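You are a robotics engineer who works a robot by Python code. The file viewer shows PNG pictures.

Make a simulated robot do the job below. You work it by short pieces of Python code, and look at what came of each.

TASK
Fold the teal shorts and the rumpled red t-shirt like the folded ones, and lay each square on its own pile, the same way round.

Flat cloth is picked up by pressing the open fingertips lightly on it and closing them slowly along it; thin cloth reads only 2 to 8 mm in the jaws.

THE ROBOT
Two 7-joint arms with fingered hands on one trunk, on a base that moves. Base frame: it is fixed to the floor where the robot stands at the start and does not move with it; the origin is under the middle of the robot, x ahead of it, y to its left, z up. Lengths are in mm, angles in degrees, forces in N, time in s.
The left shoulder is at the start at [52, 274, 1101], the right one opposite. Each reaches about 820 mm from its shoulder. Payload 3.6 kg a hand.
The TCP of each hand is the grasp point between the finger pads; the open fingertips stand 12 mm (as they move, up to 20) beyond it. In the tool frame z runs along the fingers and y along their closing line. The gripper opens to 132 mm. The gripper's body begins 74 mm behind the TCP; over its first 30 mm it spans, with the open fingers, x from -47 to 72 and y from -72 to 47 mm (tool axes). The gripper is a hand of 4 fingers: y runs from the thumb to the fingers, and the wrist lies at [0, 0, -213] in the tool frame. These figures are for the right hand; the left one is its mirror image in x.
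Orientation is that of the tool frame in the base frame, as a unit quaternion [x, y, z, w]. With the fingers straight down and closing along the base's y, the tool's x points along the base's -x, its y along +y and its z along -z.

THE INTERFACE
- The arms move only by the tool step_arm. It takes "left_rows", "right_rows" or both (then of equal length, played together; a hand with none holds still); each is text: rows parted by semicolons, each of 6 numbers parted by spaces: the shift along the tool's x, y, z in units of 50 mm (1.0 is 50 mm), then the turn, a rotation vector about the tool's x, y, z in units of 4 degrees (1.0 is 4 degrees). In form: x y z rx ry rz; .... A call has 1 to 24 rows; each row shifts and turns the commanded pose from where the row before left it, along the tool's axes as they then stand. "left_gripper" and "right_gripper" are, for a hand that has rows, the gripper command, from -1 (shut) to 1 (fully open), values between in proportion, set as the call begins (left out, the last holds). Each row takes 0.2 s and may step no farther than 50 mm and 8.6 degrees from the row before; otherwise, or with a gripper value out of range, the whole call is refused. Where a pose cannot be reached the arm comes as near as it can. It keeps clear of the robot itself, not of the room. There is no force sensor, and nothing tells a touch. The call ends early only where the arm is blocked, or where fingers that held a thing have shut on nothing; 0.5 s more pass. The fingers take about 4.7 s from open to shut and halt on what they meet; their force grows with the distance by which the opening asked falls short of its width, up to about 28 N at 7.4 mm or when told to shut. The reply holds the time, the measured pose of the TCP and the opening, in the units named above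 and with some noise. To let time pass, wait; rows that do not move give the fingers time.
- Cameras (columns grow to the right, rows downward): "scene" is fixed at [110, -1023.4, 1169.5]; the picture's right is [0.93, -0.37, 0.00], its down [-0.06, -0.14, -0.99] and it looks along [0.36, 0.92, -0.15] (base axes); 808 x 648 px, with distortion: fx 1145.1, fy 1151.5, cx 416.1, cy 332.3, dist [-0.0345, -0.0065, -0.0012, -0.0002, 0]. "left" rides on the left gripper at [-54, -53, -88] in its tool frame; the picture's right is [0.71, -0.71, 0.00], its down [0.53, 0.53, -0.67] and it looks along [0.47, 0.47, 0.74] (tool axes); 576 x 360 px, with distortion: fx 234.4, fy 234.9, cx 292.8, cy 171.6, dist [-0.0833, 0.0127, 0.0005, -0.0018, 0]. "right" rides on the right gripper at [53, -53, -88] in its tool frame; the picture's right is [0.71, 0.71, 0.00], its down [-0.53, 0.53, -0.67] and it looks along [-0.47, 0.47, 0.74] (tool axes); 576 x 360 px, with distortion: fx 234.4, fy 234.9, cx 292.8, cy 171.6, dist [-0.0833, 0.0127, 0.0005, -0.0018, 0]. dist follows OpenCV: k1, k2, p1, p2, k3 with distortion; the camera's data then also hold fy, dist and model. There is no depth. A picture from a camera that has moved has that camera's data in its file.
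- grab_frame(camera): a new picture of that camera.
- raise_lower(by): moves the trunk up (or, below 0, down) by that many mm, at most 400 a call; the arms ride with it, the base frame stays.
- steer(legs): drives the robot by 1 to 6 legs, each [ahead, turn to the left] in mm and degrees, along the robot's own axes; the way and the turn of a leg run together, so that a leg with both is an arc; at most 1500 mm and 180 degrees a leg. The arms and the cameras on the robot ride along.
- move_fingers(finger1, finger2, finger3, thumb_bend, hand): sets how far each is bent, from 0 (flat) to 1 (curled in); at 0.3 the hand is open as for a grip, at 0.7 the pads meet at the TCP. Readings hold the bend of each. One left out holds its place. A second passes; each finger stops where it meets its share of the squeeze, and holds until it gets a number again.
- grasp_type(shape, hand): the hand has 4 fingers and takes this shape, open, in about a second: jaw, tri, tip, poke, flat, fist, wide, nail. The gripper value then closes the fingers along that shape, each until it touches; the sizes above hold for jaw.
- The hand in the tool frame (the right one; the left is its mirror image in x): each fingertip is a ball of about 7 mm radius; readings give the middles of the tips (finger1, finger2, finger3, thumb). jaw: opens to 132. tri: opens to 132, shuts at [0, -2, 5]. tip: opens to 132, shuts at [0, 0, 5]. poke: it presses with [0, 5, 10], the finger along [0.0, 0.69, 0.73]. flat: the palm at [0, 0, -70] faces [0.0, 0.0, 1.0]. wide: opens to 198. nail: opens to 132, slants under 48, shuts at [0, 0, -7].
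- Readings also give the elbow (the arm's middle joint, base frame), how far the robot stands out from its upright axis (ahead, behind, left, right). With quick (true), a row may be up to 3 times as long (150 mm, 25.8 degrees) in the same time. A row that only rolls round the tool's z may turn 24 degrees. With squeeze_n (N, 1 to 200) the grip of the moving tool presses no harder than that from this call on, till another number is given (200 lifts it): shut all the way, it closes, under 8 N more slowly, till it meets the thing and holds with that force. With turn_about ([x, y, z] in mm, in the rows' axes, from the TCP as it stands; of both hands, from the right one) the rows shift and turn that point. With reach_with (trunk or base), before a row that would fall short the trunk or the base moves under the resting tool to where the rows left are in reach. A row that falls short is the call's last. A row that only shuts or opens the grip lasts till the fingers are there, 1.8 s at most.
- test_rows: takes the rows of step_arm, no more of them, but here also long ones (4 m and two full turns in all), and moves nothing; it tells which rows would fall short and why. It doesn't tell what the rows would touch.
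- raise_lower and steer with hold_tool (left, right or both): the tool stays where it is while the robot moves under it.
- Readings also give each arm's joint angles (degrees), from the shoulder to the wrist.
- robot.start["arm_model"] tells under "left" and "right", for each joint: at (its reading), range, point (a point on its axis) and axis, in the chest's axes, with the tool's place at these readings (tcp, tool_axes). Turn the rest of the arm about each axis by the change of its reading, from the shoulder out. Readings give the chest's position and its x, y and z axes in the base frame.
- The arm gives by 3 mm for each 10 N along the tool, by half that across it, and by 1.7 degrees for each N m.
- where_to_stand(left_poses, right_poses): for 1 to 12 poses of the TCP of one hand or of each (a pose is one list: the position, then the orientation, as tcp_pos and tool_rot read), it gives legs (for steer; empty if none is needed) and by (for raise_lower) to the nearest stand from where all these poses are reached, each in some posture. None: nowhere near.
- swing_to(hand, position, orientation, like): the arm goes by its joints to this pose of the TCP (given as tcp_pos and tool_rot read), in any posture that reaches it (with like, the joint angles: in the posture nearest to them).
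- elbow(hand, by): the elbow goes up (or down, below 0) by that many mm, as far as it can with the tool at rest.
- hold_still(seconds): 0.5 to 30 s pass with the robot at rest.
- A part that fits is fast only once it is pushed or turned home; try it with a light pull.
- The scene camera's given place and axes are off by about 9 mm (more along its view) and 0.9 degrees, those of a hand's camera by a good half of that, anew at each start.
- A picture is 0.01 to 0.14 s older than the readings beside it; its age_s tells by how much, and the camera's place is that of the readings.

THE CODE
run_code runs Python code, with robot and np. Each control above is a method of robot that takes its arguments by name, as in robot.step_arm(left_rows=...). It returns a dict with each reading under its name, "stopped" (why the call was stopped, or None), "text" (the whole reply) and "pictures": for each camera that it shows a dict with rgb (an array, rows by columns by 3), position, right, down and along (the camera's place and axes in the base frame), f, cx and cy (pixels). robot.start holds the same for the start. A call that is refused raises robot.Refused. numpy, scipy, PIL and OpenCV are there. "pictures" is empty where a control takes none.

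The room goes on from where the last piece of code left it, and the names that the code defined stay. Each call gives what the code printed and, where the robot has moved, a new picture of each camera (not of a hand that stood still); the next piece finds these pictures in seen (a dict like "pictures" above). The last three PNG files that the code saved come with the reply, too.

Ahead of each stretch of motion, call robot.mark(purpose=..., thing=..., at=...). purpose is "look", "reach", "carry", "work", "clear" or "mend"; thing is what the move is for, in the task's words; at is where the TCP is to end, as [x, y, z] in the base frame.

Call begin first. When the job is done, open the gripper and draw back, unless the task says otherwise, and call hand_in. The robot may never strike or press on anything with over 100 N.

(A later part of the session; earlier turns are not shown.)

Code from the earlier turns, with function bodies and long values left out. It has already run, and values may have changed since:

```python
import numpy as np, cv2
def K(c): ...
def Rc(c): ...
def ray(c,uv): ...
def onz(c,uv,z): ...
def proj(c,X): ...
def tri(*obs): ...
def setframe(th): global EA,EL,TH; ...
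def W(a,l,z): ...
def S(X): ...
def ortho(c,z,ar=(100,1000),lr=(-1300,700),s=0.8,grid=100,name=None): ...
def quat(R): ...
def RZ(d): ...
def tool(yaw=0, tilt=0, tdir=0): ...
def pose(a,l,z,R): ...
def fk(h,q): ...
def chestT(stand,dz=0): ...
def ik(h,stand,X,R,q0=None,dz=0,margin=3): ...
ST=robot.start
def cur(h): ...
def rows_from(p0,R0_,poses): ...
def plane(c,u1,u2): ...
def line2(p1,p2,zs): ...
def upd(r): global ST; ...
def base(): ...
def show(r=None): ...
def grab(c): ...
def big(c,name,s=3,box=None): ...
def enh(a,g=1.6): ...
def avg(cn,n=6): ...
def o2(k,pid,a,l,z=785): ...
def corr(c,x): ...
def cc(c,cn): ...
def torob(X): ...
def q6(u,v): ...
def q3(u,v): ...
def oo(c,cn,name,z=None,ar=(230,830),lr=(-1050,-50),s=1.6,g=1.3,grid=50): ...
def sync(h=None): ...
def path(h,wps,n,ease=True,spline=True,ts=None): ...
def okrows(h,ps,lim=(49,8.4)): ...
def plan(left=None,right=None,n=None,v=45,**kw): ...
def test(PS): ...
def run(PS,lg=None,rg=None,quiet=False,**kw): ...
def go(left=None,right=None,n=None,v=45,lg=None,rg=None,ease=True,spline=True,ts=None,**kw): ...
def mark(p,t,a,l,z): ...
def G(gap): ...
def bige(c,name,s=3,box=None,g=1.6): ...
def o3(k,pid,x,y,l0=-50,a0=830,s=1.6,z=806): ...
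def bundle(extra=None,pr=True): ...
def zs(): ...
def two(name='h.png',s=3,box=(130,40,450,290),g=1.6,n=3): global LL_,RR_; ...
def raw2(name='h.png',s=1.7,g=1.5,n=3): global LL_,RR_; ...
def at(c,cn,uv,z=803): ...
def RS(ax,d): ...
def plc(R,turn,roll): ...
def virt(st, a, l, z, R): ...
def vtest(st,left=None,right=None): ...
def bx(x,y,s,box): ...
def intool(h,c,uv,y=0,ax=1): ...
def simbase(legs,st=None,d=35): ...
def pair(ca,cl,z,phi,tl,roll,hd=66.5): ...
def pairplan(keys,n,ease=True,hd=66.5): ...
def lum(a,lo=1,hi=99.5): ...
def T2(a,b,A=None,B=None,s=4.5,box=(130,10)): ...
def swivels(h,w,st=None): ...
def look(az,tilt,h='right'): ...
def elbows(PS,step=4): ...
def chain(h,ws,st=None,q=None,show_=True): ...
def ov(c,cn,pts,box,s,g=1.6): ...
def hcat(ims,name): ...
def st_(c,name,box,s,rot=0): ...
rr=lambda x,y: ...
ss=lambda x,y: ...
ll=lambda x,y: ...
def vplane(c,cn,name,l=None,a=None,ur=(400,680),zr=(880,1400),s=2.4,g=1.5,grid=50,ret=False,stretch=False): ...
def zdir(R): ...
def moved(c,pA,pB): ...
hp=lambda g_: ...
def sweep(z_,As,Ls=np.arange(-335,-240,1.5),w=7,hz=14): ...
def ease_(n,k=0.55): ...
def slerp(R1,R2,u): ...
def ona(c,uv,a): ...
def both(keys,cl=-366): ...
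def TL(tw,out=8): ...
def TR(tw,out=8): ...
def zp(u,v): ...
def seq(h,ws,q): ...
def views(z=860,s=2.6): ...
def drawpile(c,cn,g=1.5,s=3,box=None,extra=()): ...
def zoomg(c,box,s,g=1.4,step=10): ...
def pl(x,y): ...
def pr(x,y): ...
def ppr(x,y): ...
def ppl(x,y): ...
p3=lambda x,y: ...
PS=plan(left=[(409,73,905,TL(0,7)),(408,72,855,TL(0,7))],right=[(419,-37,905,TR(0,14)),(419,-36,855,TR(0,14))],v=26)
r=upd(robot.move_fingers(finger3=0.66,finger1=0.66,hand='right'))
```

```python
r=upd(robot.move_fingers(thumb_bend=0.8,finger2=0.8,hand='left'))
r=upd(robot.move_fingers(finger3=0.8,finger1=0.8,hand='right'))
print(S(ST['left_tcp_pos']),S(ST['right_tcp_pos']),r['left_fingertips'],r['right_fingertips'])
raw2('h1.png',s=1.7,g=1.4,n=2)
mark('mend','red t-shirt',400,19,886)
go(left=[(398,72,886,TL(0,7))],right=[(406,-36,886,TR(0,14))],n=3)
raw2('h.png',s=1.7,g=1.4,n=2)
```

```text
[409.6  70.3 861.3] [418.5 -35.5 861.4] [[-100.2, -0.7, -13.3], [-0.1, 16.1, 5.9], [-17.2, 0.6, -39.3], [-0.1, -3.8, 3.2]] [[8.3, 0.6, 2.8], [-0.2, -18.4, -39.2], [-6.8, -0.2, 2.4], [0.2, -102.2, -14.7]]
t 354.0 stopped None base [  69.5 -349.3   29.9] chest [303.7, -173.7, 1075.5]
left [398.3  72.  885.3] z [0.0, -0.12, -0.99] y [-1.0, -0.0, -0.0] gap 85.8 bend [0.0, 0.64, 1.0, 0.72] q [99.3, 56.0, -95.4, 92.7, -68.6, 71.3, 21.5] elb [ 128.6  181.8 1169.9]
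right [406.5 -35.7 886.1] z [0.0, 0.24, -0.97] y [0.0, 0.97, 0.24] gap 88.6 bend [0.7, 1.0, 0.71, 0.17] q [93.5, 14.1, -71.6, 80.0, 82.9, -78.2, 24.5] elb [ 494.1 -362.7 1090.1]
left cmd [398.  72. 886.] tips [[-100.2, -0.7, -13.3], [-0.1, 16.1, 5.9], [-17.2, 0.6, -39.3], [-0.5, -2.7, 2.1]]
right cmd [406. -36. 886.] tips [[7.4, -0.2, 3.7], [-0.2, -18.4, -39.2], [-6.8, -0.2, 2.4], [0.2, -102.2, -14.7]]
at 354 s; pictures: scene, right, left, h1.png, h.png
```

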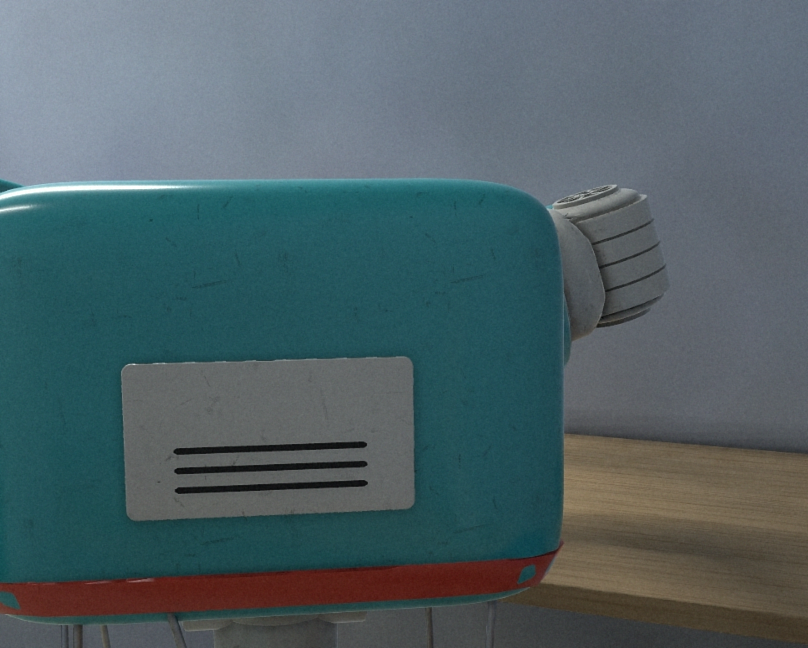

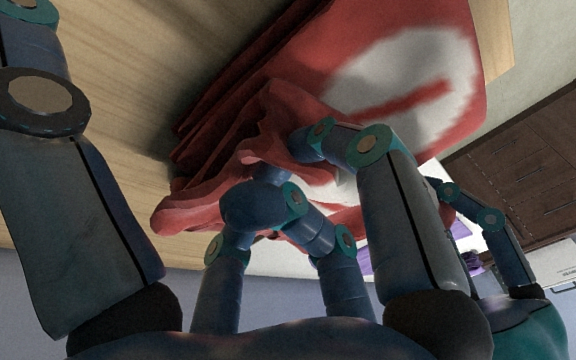

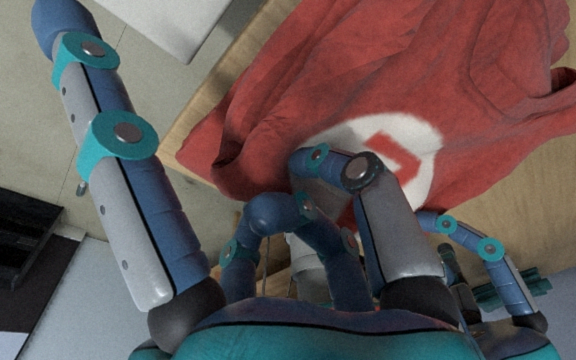

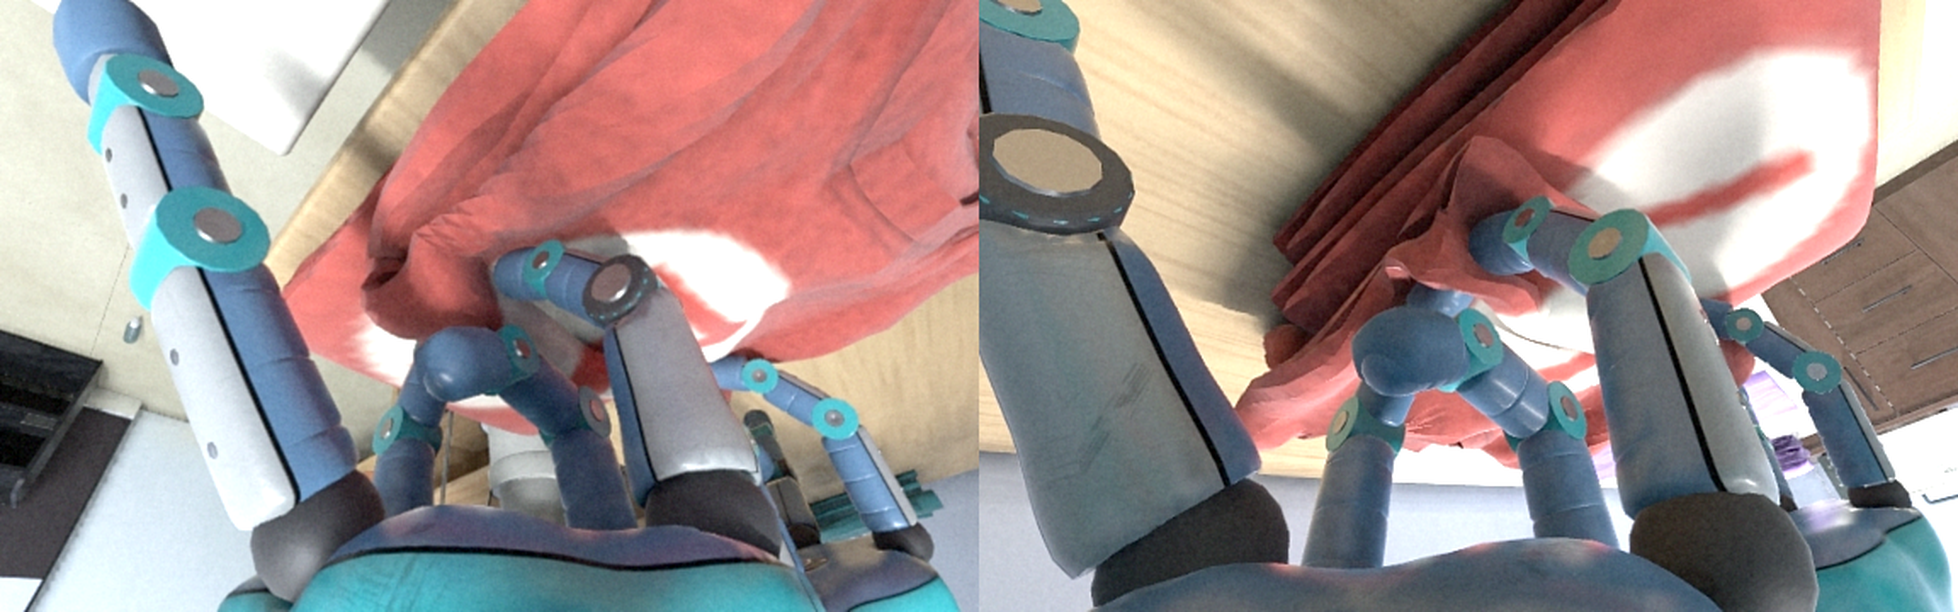

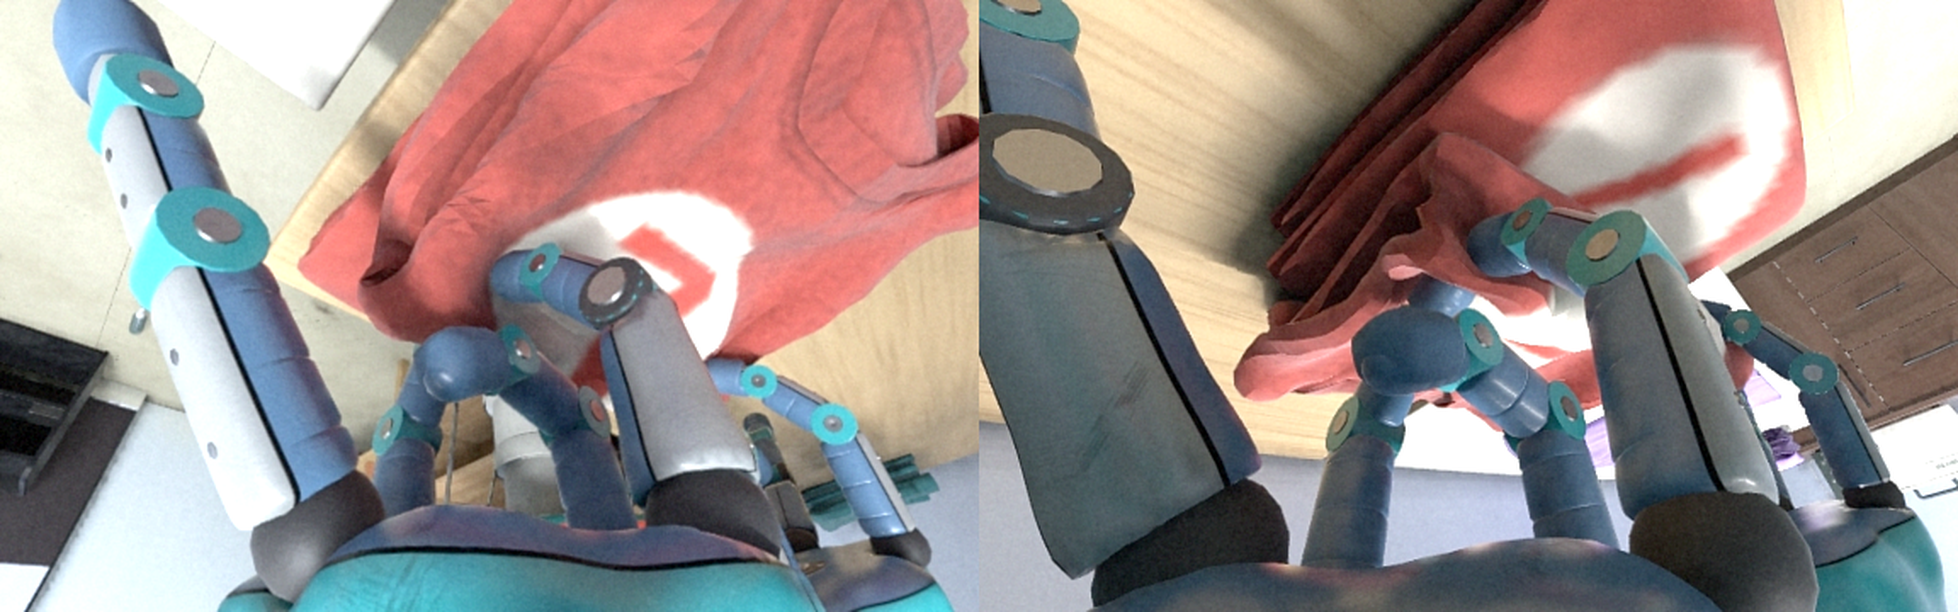

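```python
mark('mend','red t-shirt',364,20,872)
PS=plan(left=[(380,73,884,TL(0,7)),(365,74,872,TL(0,7))],right=[(382,-35,884,TR(0,15)),(363,-34,872,TR(0,16))],n=5)
r=test(PS)
if 'every row' in r['text']:
    run(PS)
    views(862)
```

```text
5 every row is in reach
left fingertips at the last pose, as now bent (base frame): [[120.0, 386.0, 872.0], [184.0, 305.0, 866.0], [178.0, 332.0, 908.0], [196.0, 319.0, 869.0]]
right fingertips at the last pose, as now bent (base frame): [[266.0, 238.0, 870.0], [292.0, 224.0, 905.0], [276.0, 249.0, 871.0], [347.0, 174.0, 859.0]]
t 355.6 stopped None base [  69.5 -349.3   29.9] chest [303.8, -173.7, 1075.5]
left [364.4  73.9 871.7] z [0.0, -0.12, -0.99] y [-1.0, -0.0, -0.0] gap 85.8 bend [0.0, 0.64, 1.0, 0.72] q [98.1, 61.1, -96.4, 101.0, -71.2, 68.7, 24.1] elb [ 103.8  195.7 1169.1]
right [363.  -33.9 872.5] z [0.0, 0.27, -0.96] y [-0.0, 0.96, 0.27] gap 88.6 bend [0.71, 1.0, 0.71, 0.17] q [92.7, 11.5, -72.8, 85.1, 78.9, -76.5, 32.2] elb [ 486.  -354.3 1081. ]
left cmd [365.  74. 872.] tips [[-100.2, -0.7, -13.3], [-0.1, 16.1, 5.9], [-17.2, 0.6, -39.3], [-0.5, -2.7, 2.1]]
right cmd [363. -34. 872.] tips [[7.4, -0.2, 3.7], [-0.2, -18.4, -39.2], [-6.8, -0.2, 2.4], [0.2, -102.2, -14.7]]
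at 356 s; pictures: scene, right, left, h.png, h2.png
```

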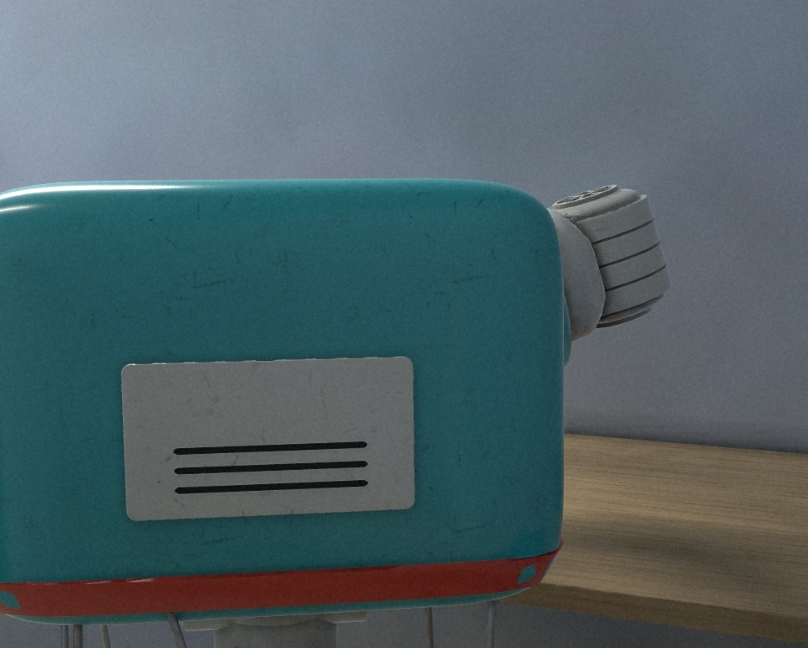

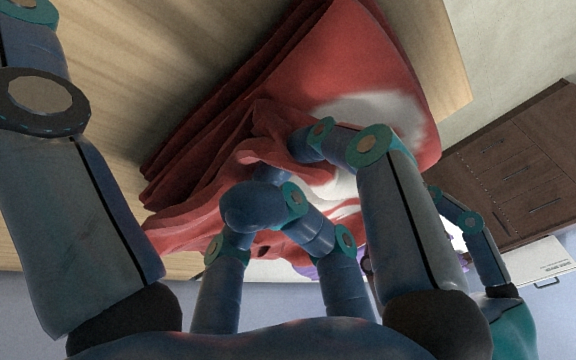

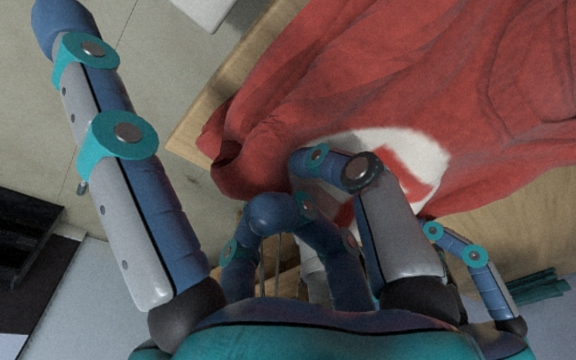

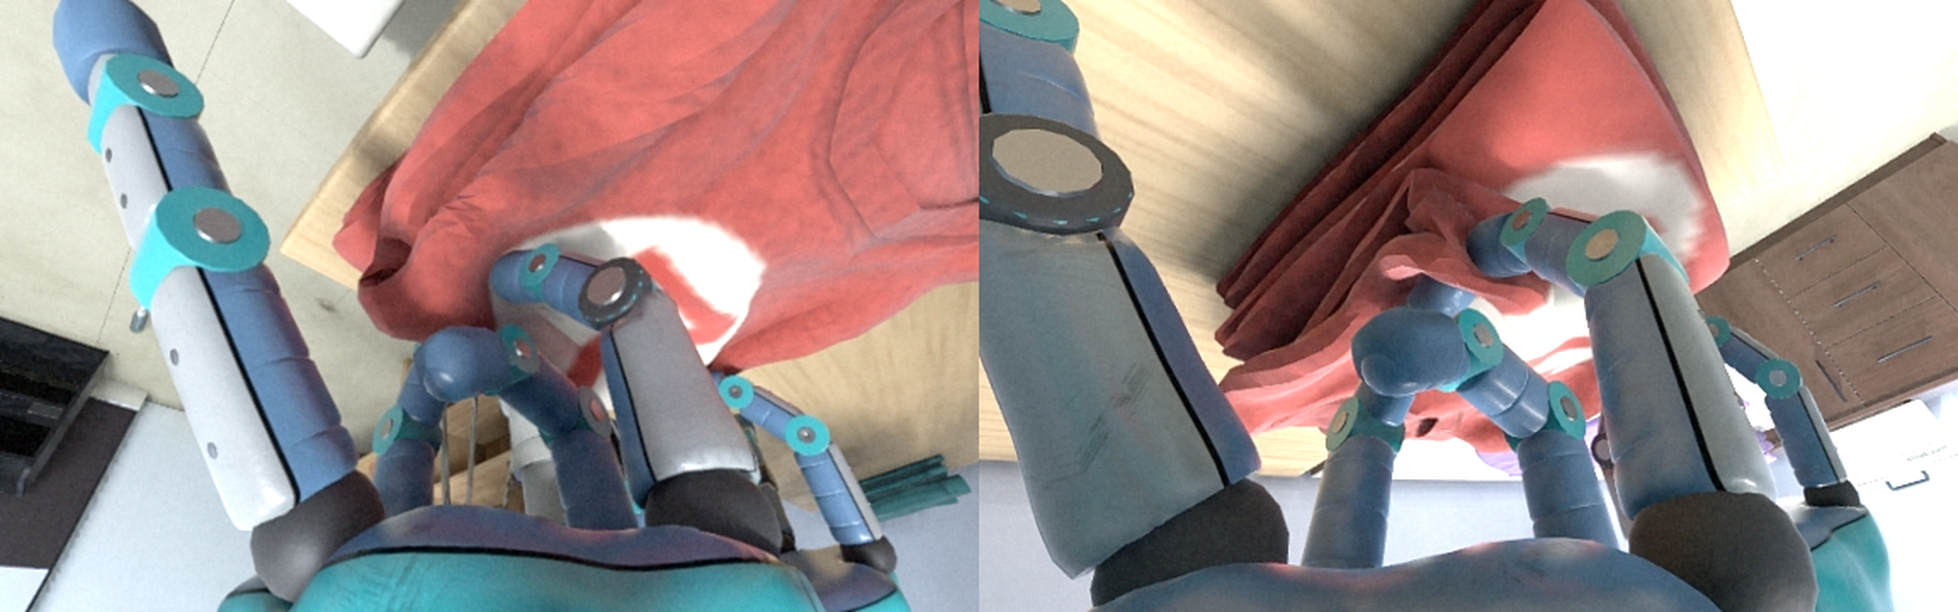

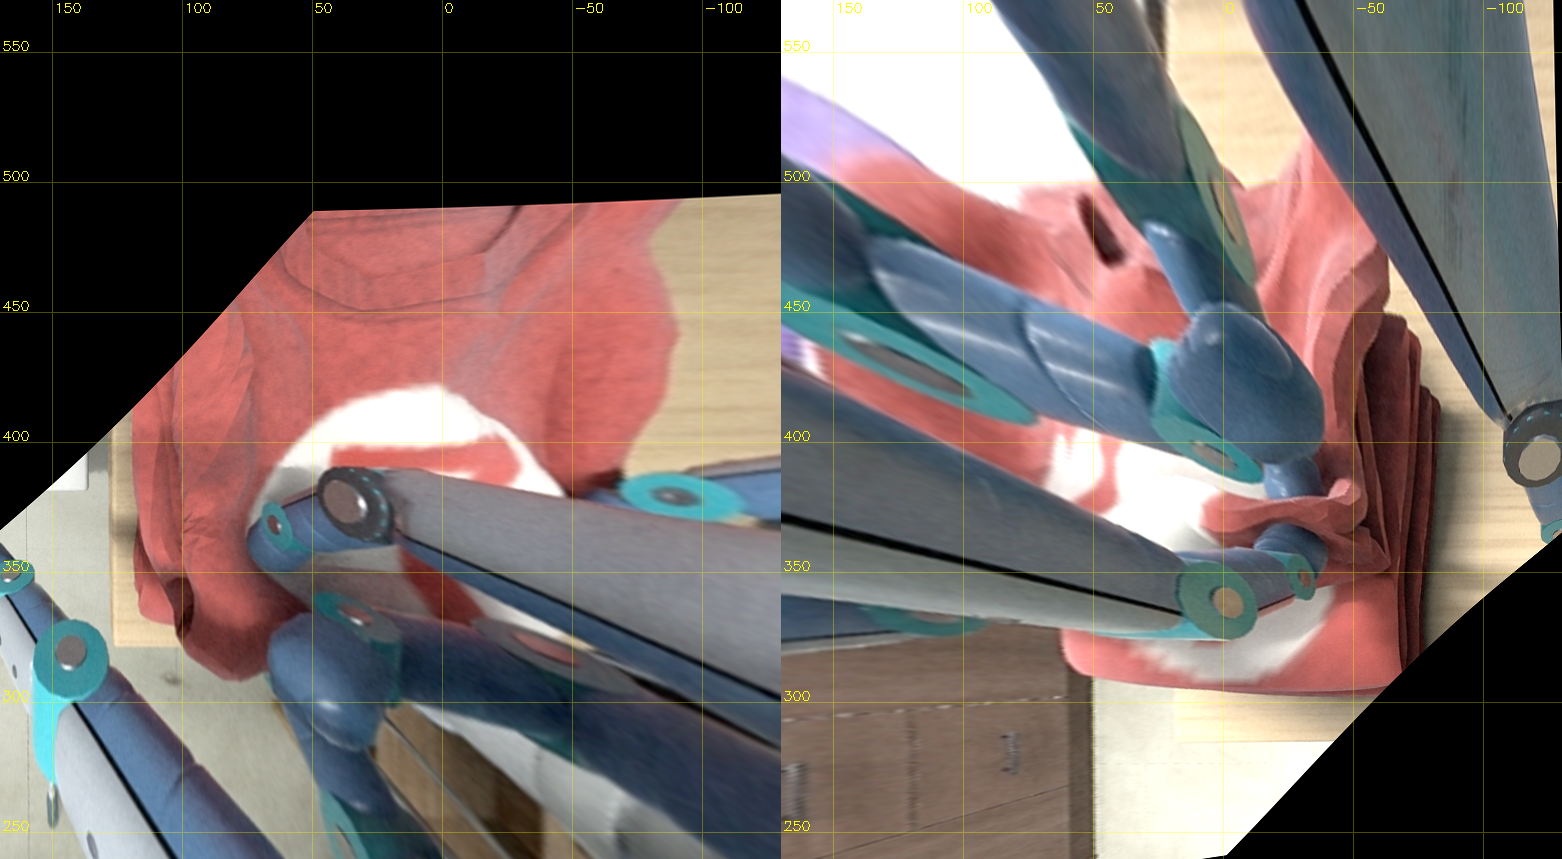

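```python
mark('mend','red t-shirt',361,20,864)
go(left=[(362,74,864,TL(0,7))],right=[(360,-34,864,TR(0,16))],n=2,quiet=True)
print(S(ST['left_tcp_pos']),S(ST['right_tcp_pos']))
mark('clear','red t-shirt',361,20,864)
r=upd(robot.move_fingers(thumb_bend=0.70,finger2=0.49,hand='left'))
r=upd(robot.move_fingers(finger3=0.68,finger1=0.5,hand='right'))
print(S(ST['left_tcp_pos']),S(ST['right_tcp_pos']),r['left_fingertips'],r['right_fingertips'])
views(855)
```

```text
[361.9  73.6 864.3] [360.4 -33.6 865.7]
[361.8  73.8 863.9] [359.5 -34.1 865.6] [[-100.2, -0.7, -13.3], [0.8, 41.8, 4.9], [-17.2, 0.6, -39.3], [-0.5, -2.7, 2.1]] [[37.9, -0.4, 4.7], [-0.2, -18.4, -39.2], [-7.7, 0.6, 4.1], [0.2, -102.2, -14.7]]
at 360 s; pictures: scene, right, left, h.png, h2.png
```

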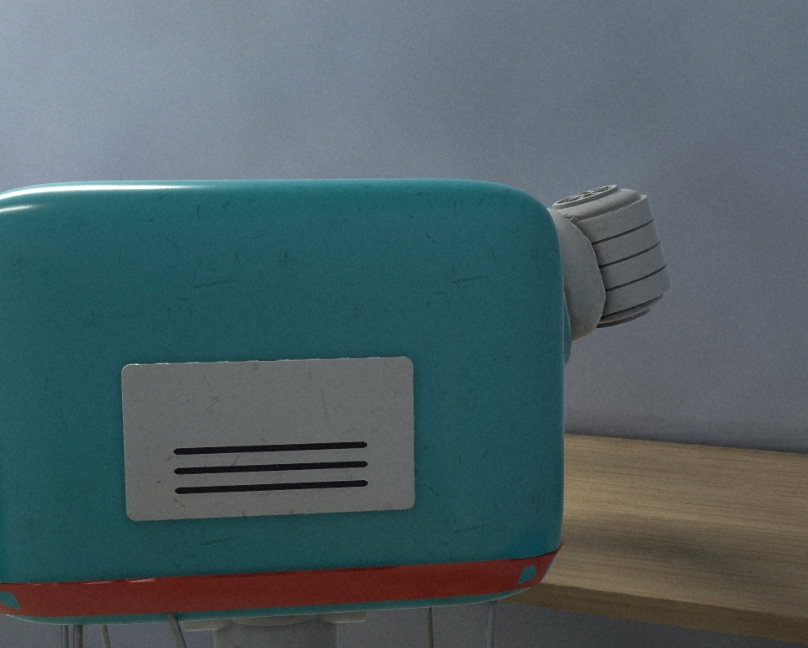

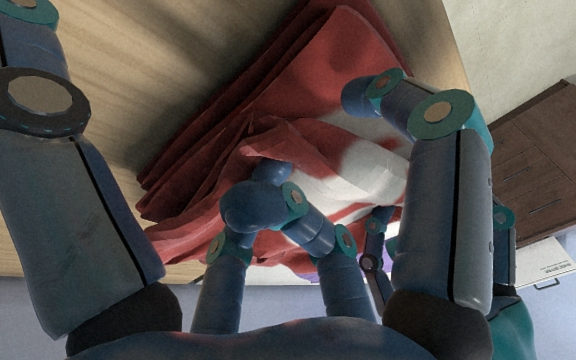

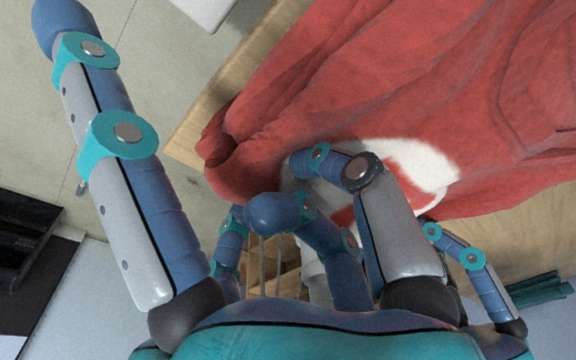

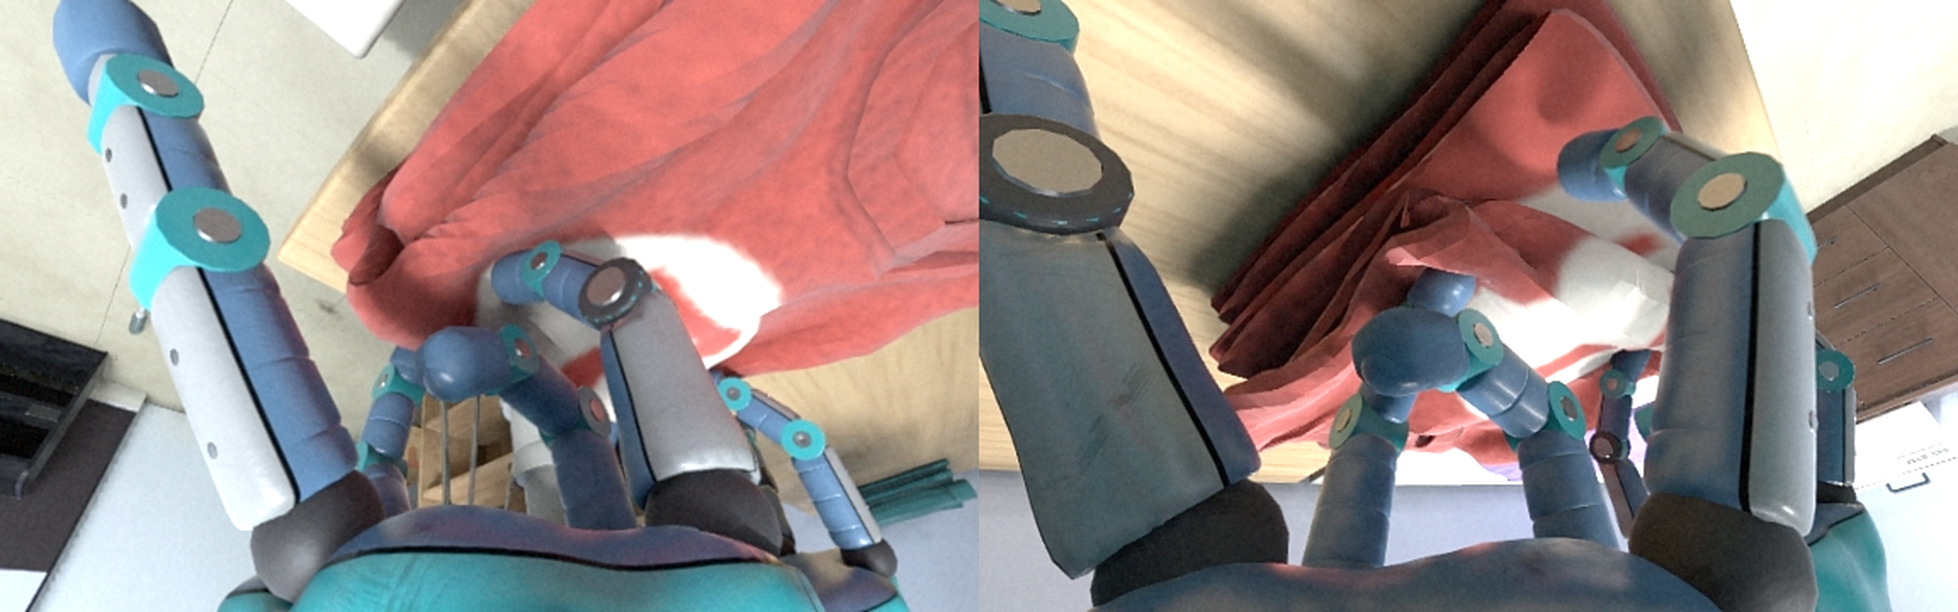

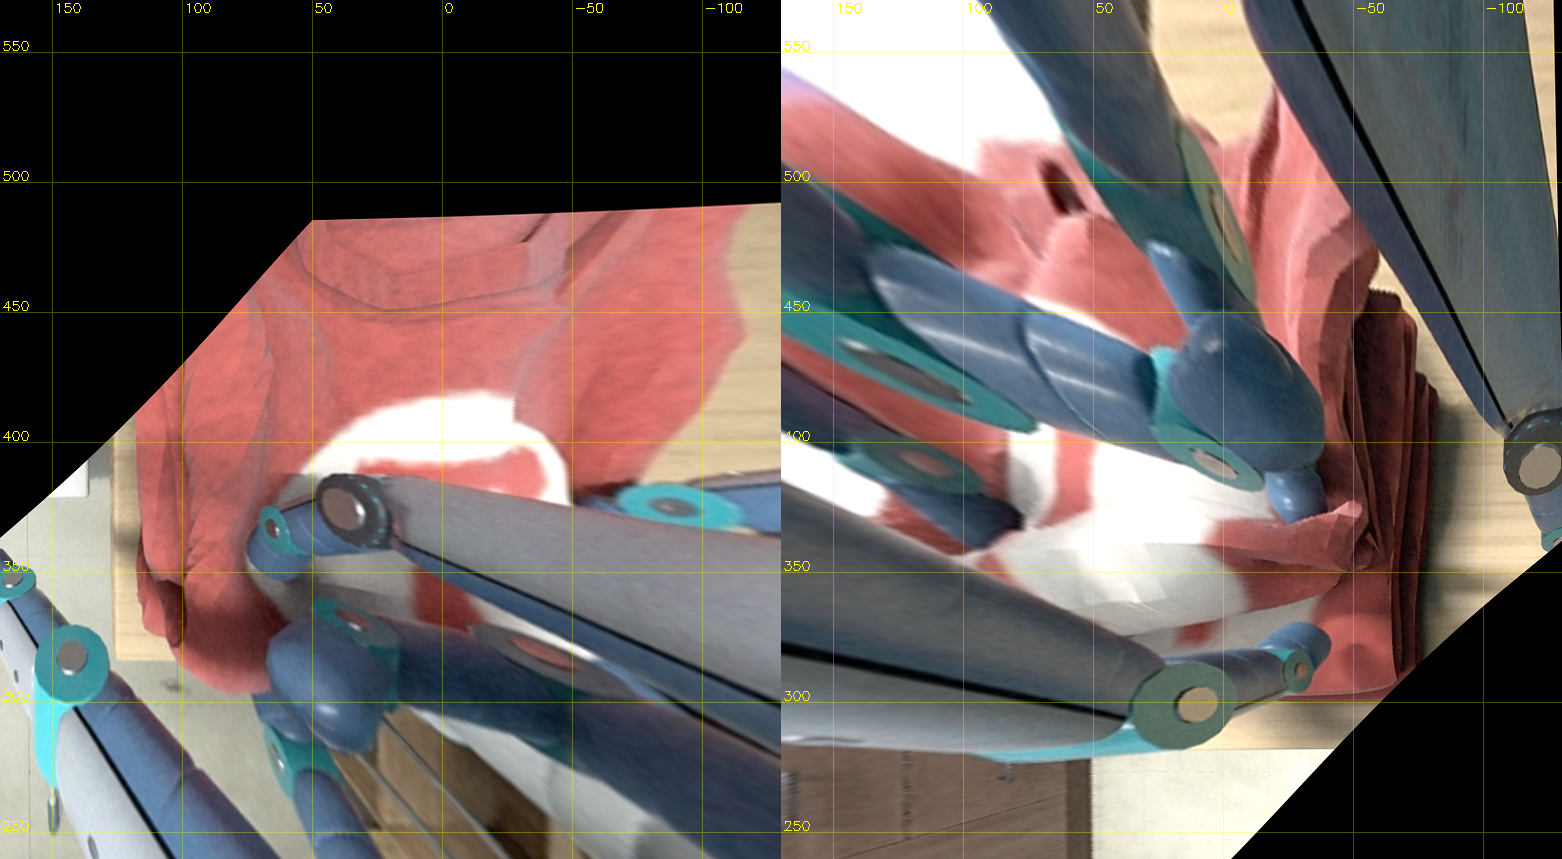

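```python
mark('work','red t-shirt',340,20,875)
PS=plan(left=[(359,74,872,TL(0,7)),(347,75,876,TL(0,7))],right=[(354,-35,872,TR(0,16)),(331,-37,873,TR(0,18))],n=5)
r=test(PS)
if 'every row' in r['text']:
    run(PS)
    raw2('h1.png',s=1.7,g=1.4,n=2)
```

```text
5 every row is in reach
left fingertips at the last pose, as now bent (base frame): [[107.0, 373.0, 876.0], [153.0, 273.0, 870.0], [165.0, 319.0, 912.0], [183.0, 307.0, 873.0]]
right fingertips at the last pose, as now bent (base frame): [[225.0, 190.0, 869.0], [274.0, 198.0, 905.0], [257.0, 224.0, 870.0], [327.0, 149.0, 856.0]]
t 361.9 stopped None base [  69.5 -349.3   29.9] chest [303.6, -173.9, 1075.5]
left [347.   74.3 875.6] z [0.0, -0.12, -0.99] y [-1.0, -0.0, -0.0] gap 86.0 bend [0.0, 0.49, 1.0, 0.72] q [99.6, 64.1, -98.3, 105.2, -70.9, 67.5, 24.9] elb [  88.5  199.  1177.8]
right [330.9 -37.1 873.8] z [-0.0, 0.3, -0.95] y [0.0, 0.95, 0.3] gap 96.0 bend [0.5, 1.0, 0.68, 0.17] q [93.4, 10.5, -73.5, 90.0, 76.8, -75.4, 38.7] elb [ 481.1 -348.8 1082.2]
left cmd [347.  75. 876.] tips [[-100.2, -0.7, -13.3], [0.8, 41.8, 4.9], [-17.2, 0.6, -39.3], [0.6, -3.7, 1.9]]
right cmd [331. -37. 873.] tips [[38.8, 1.1, 5.0], [-0.2, -18.4, -39.2], [-9.5, 0.1, 5.2], [0.2, -102.2, -14.7]]
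at 362 s; pictures: scene, right, left, h1.png
```

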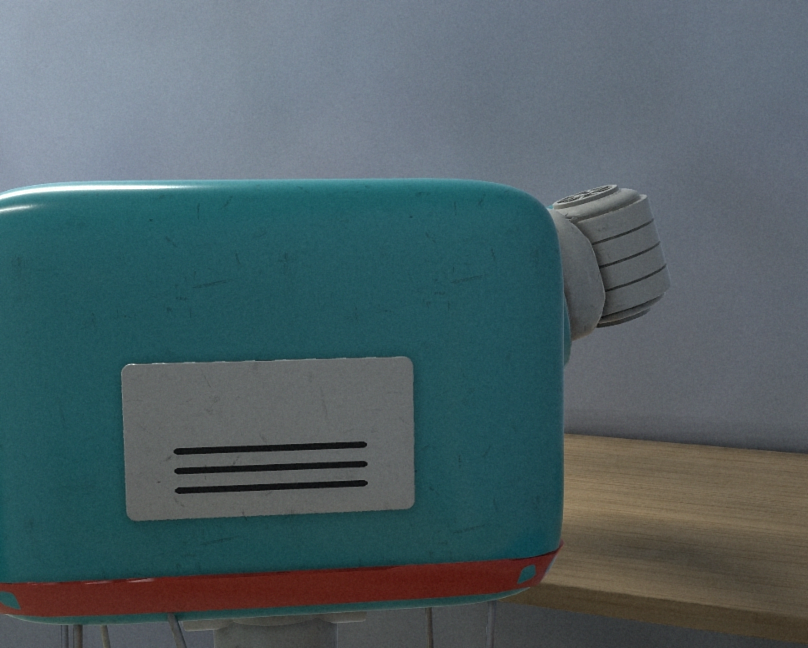

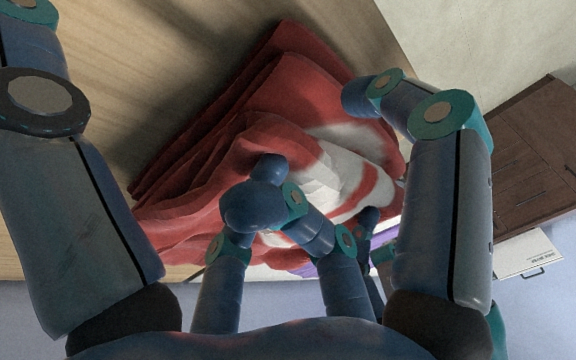

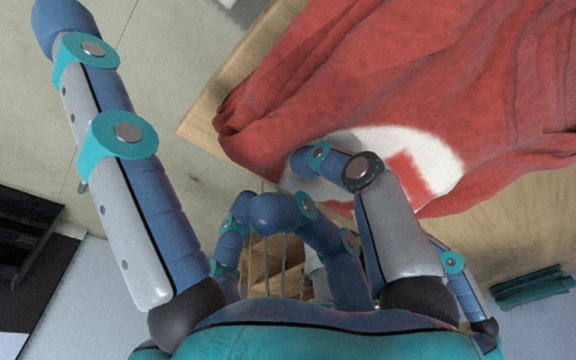

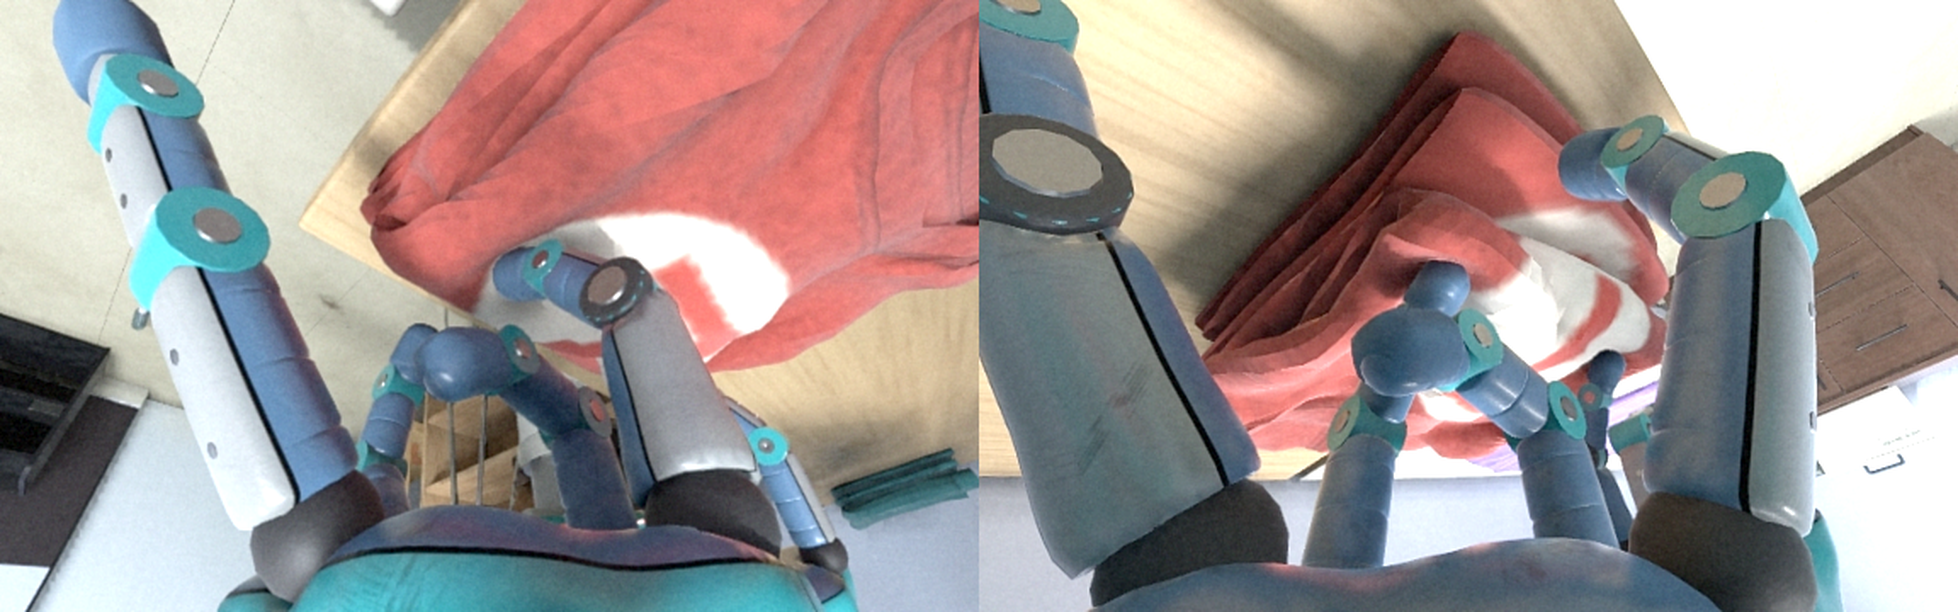

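```python
mark('clear','red t-shirt',420,10,1015)
PS=plan(left=[(350,78,925,TL(0,7)),(470,115,1020,TL(6,7))],right=[(331,-42,925,TR(0,18)),(375,-95,1015,TR(-3,14))],v=32)
r=test(PS)
if 'every row' in r['text']:
    run(PS)
    views(865)
```

```text
9 every row is in reach
left fingertips at the last pose, as now bent (base frame): [[161.0, 491.0, 1020.0], [207.0, 392.0, 1010.0], [216.0, 434.0, 1056.0], [238.0, 425.0, 1018.0]]
right fingertips at the last pose, as now bent (base frame): [[297.0, 183.0, 1013.0], [345.0, 193.0, 1049.0], [330.0, 218.0, 1010.0], [399.0, 140.0, 1005.0]]
t 365.1 stopped None base [  69.4 -349.3   29.9] chest [303.9, -173.8, 1075.3]
left [ 469.7  115.1 1019.2] z [0.1, -0.12, -0.99] y [-0.99, -0.0, -0.1] gap 86.0 bend [0.0, 0.49, 1.0, 0.72] q [107.8, 49.5, -89.3, 65.2, -62.0, 85.9, 6.5] elb [ 158.5  148.2 1207. ]
right [ 375.4  -94.9 1015.6] z [-0.05, 0.24, -0.97] y [0.01, 0.97, 0.24] gap 96.0 bend [0.5, 1.0, 0.68, 0.17] q [101.3, 23.9, -59.9, 93.6, 95.5, -89.6, 32.4] elb [ 511.7 -396.9 1153.9]
left cmd [ 470.  115. 1020.] tips [[-100.2, -0.7, -13.3], [0.8, 41.8, 4.9], [-17.2, 0.6, -39.3], [0.6, -3.7, 1.9]]
right cmd [ 375.  -95. 1015.] tips [[38.8, 1.1, 5.0], [-0.2, -18.4, -39.2], [-9.5, 0.1, 5.2], [0.2, -102.2, -14.7]]
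at 365 s; pictures: scene, right, left, h.png, h2.png
```

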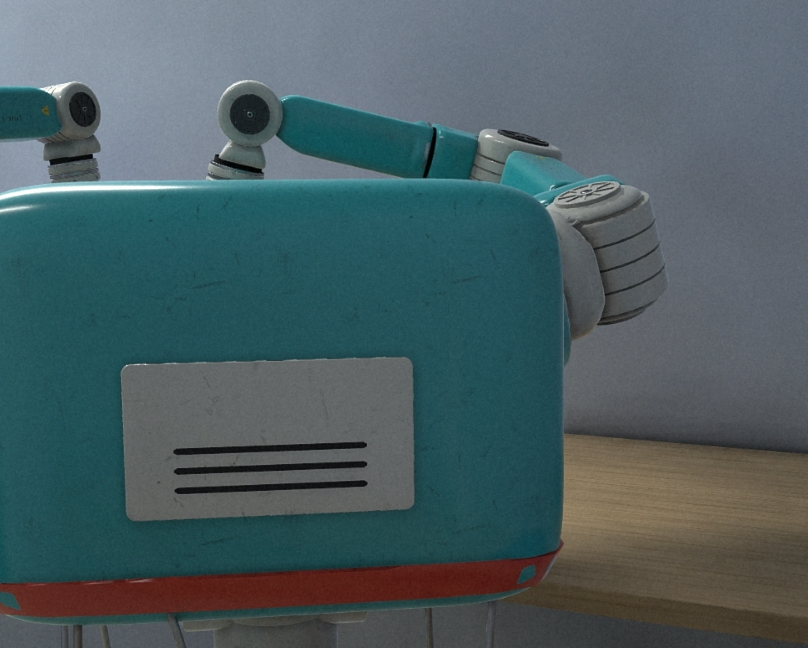

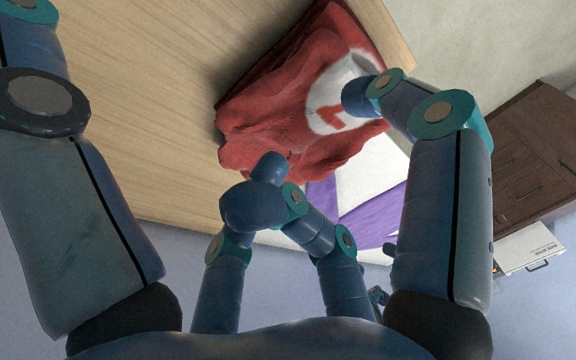

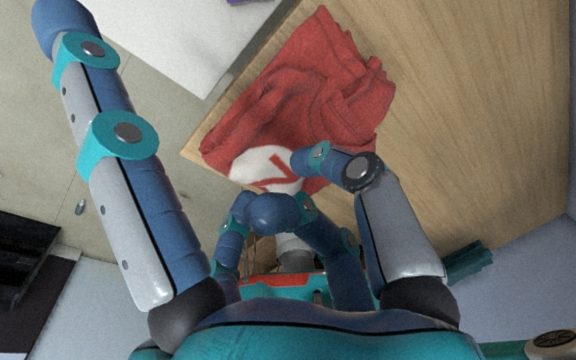

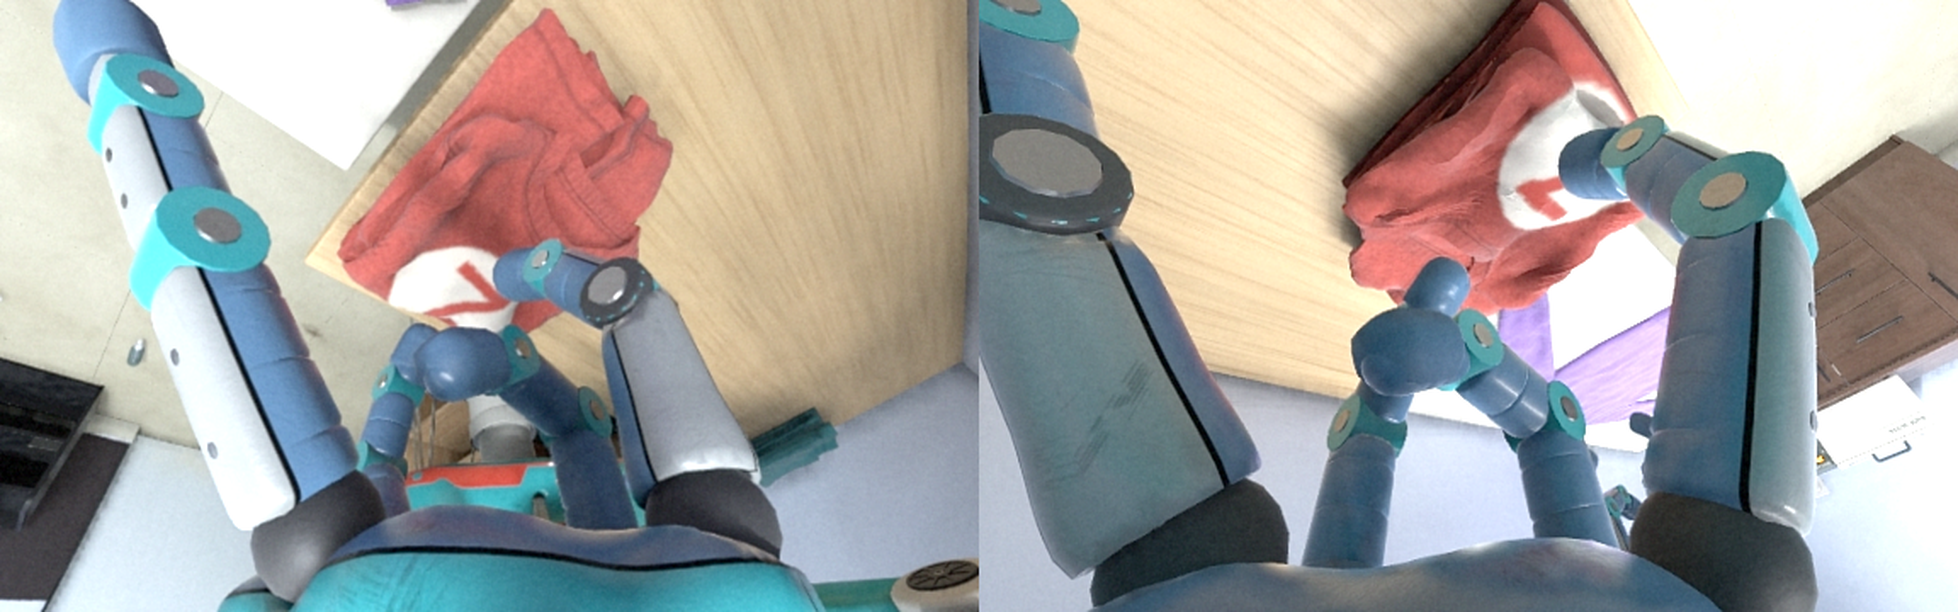

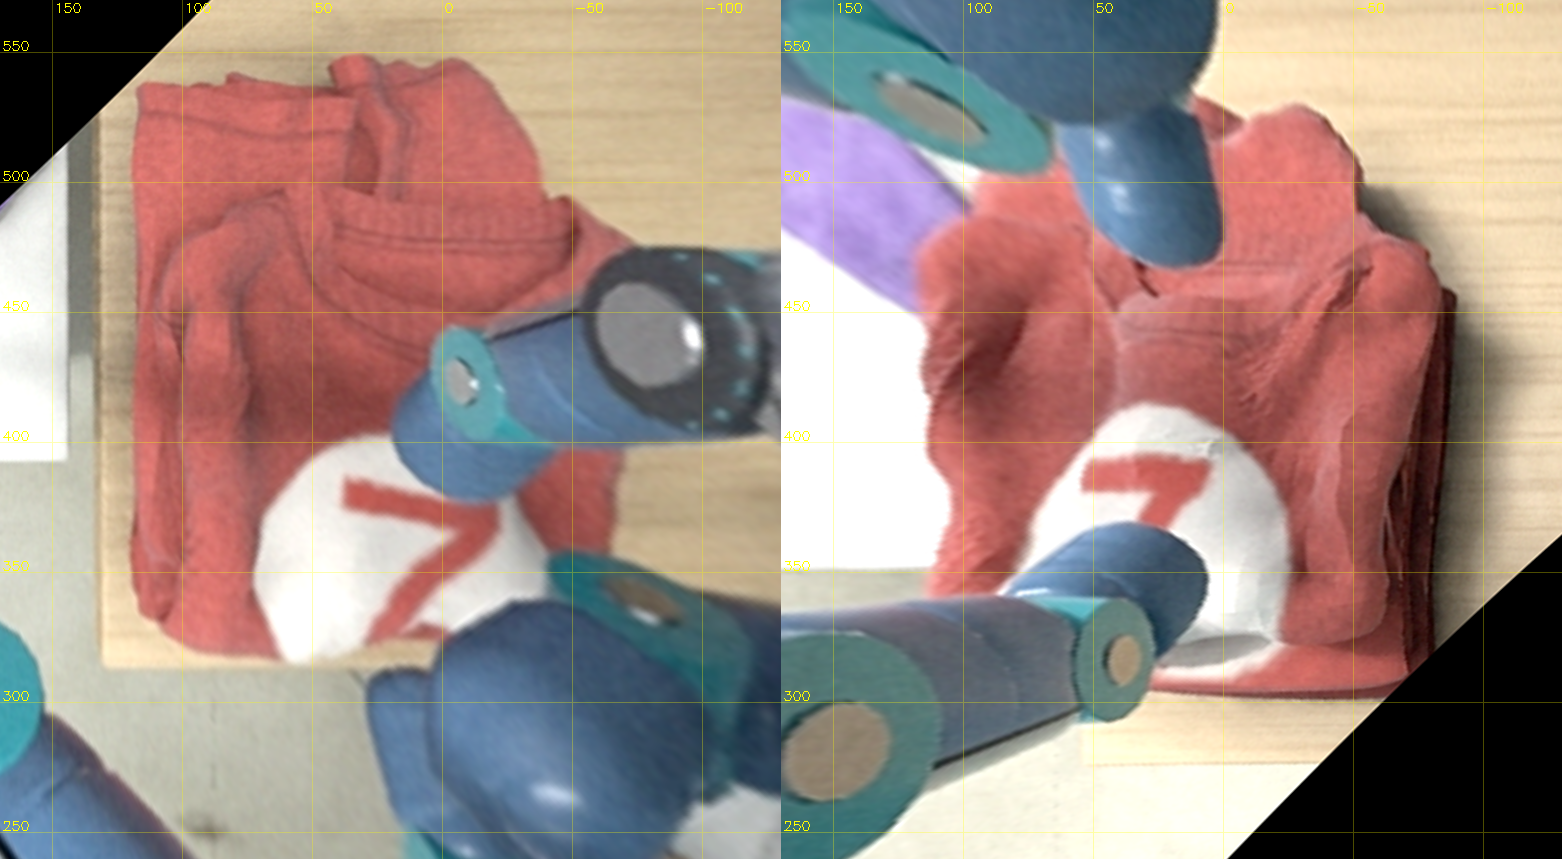

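```python
LL_=avg('left',8);RR_=avg('right',8)
L1,R1=LL_,RR_
zoomg(LL_,(170,0,420,215),6).save('h1.png');zoomg(RR_,(190,0,440,200),6).save('h2.png')
print(np.round(S(LL_['position'])),np.round(S(RR_['position'])))
```

```text
[ 514.  179. 1104.] [ 326. -169. 1091.]
at 365 s; pictures: h1.png, h2.png
```

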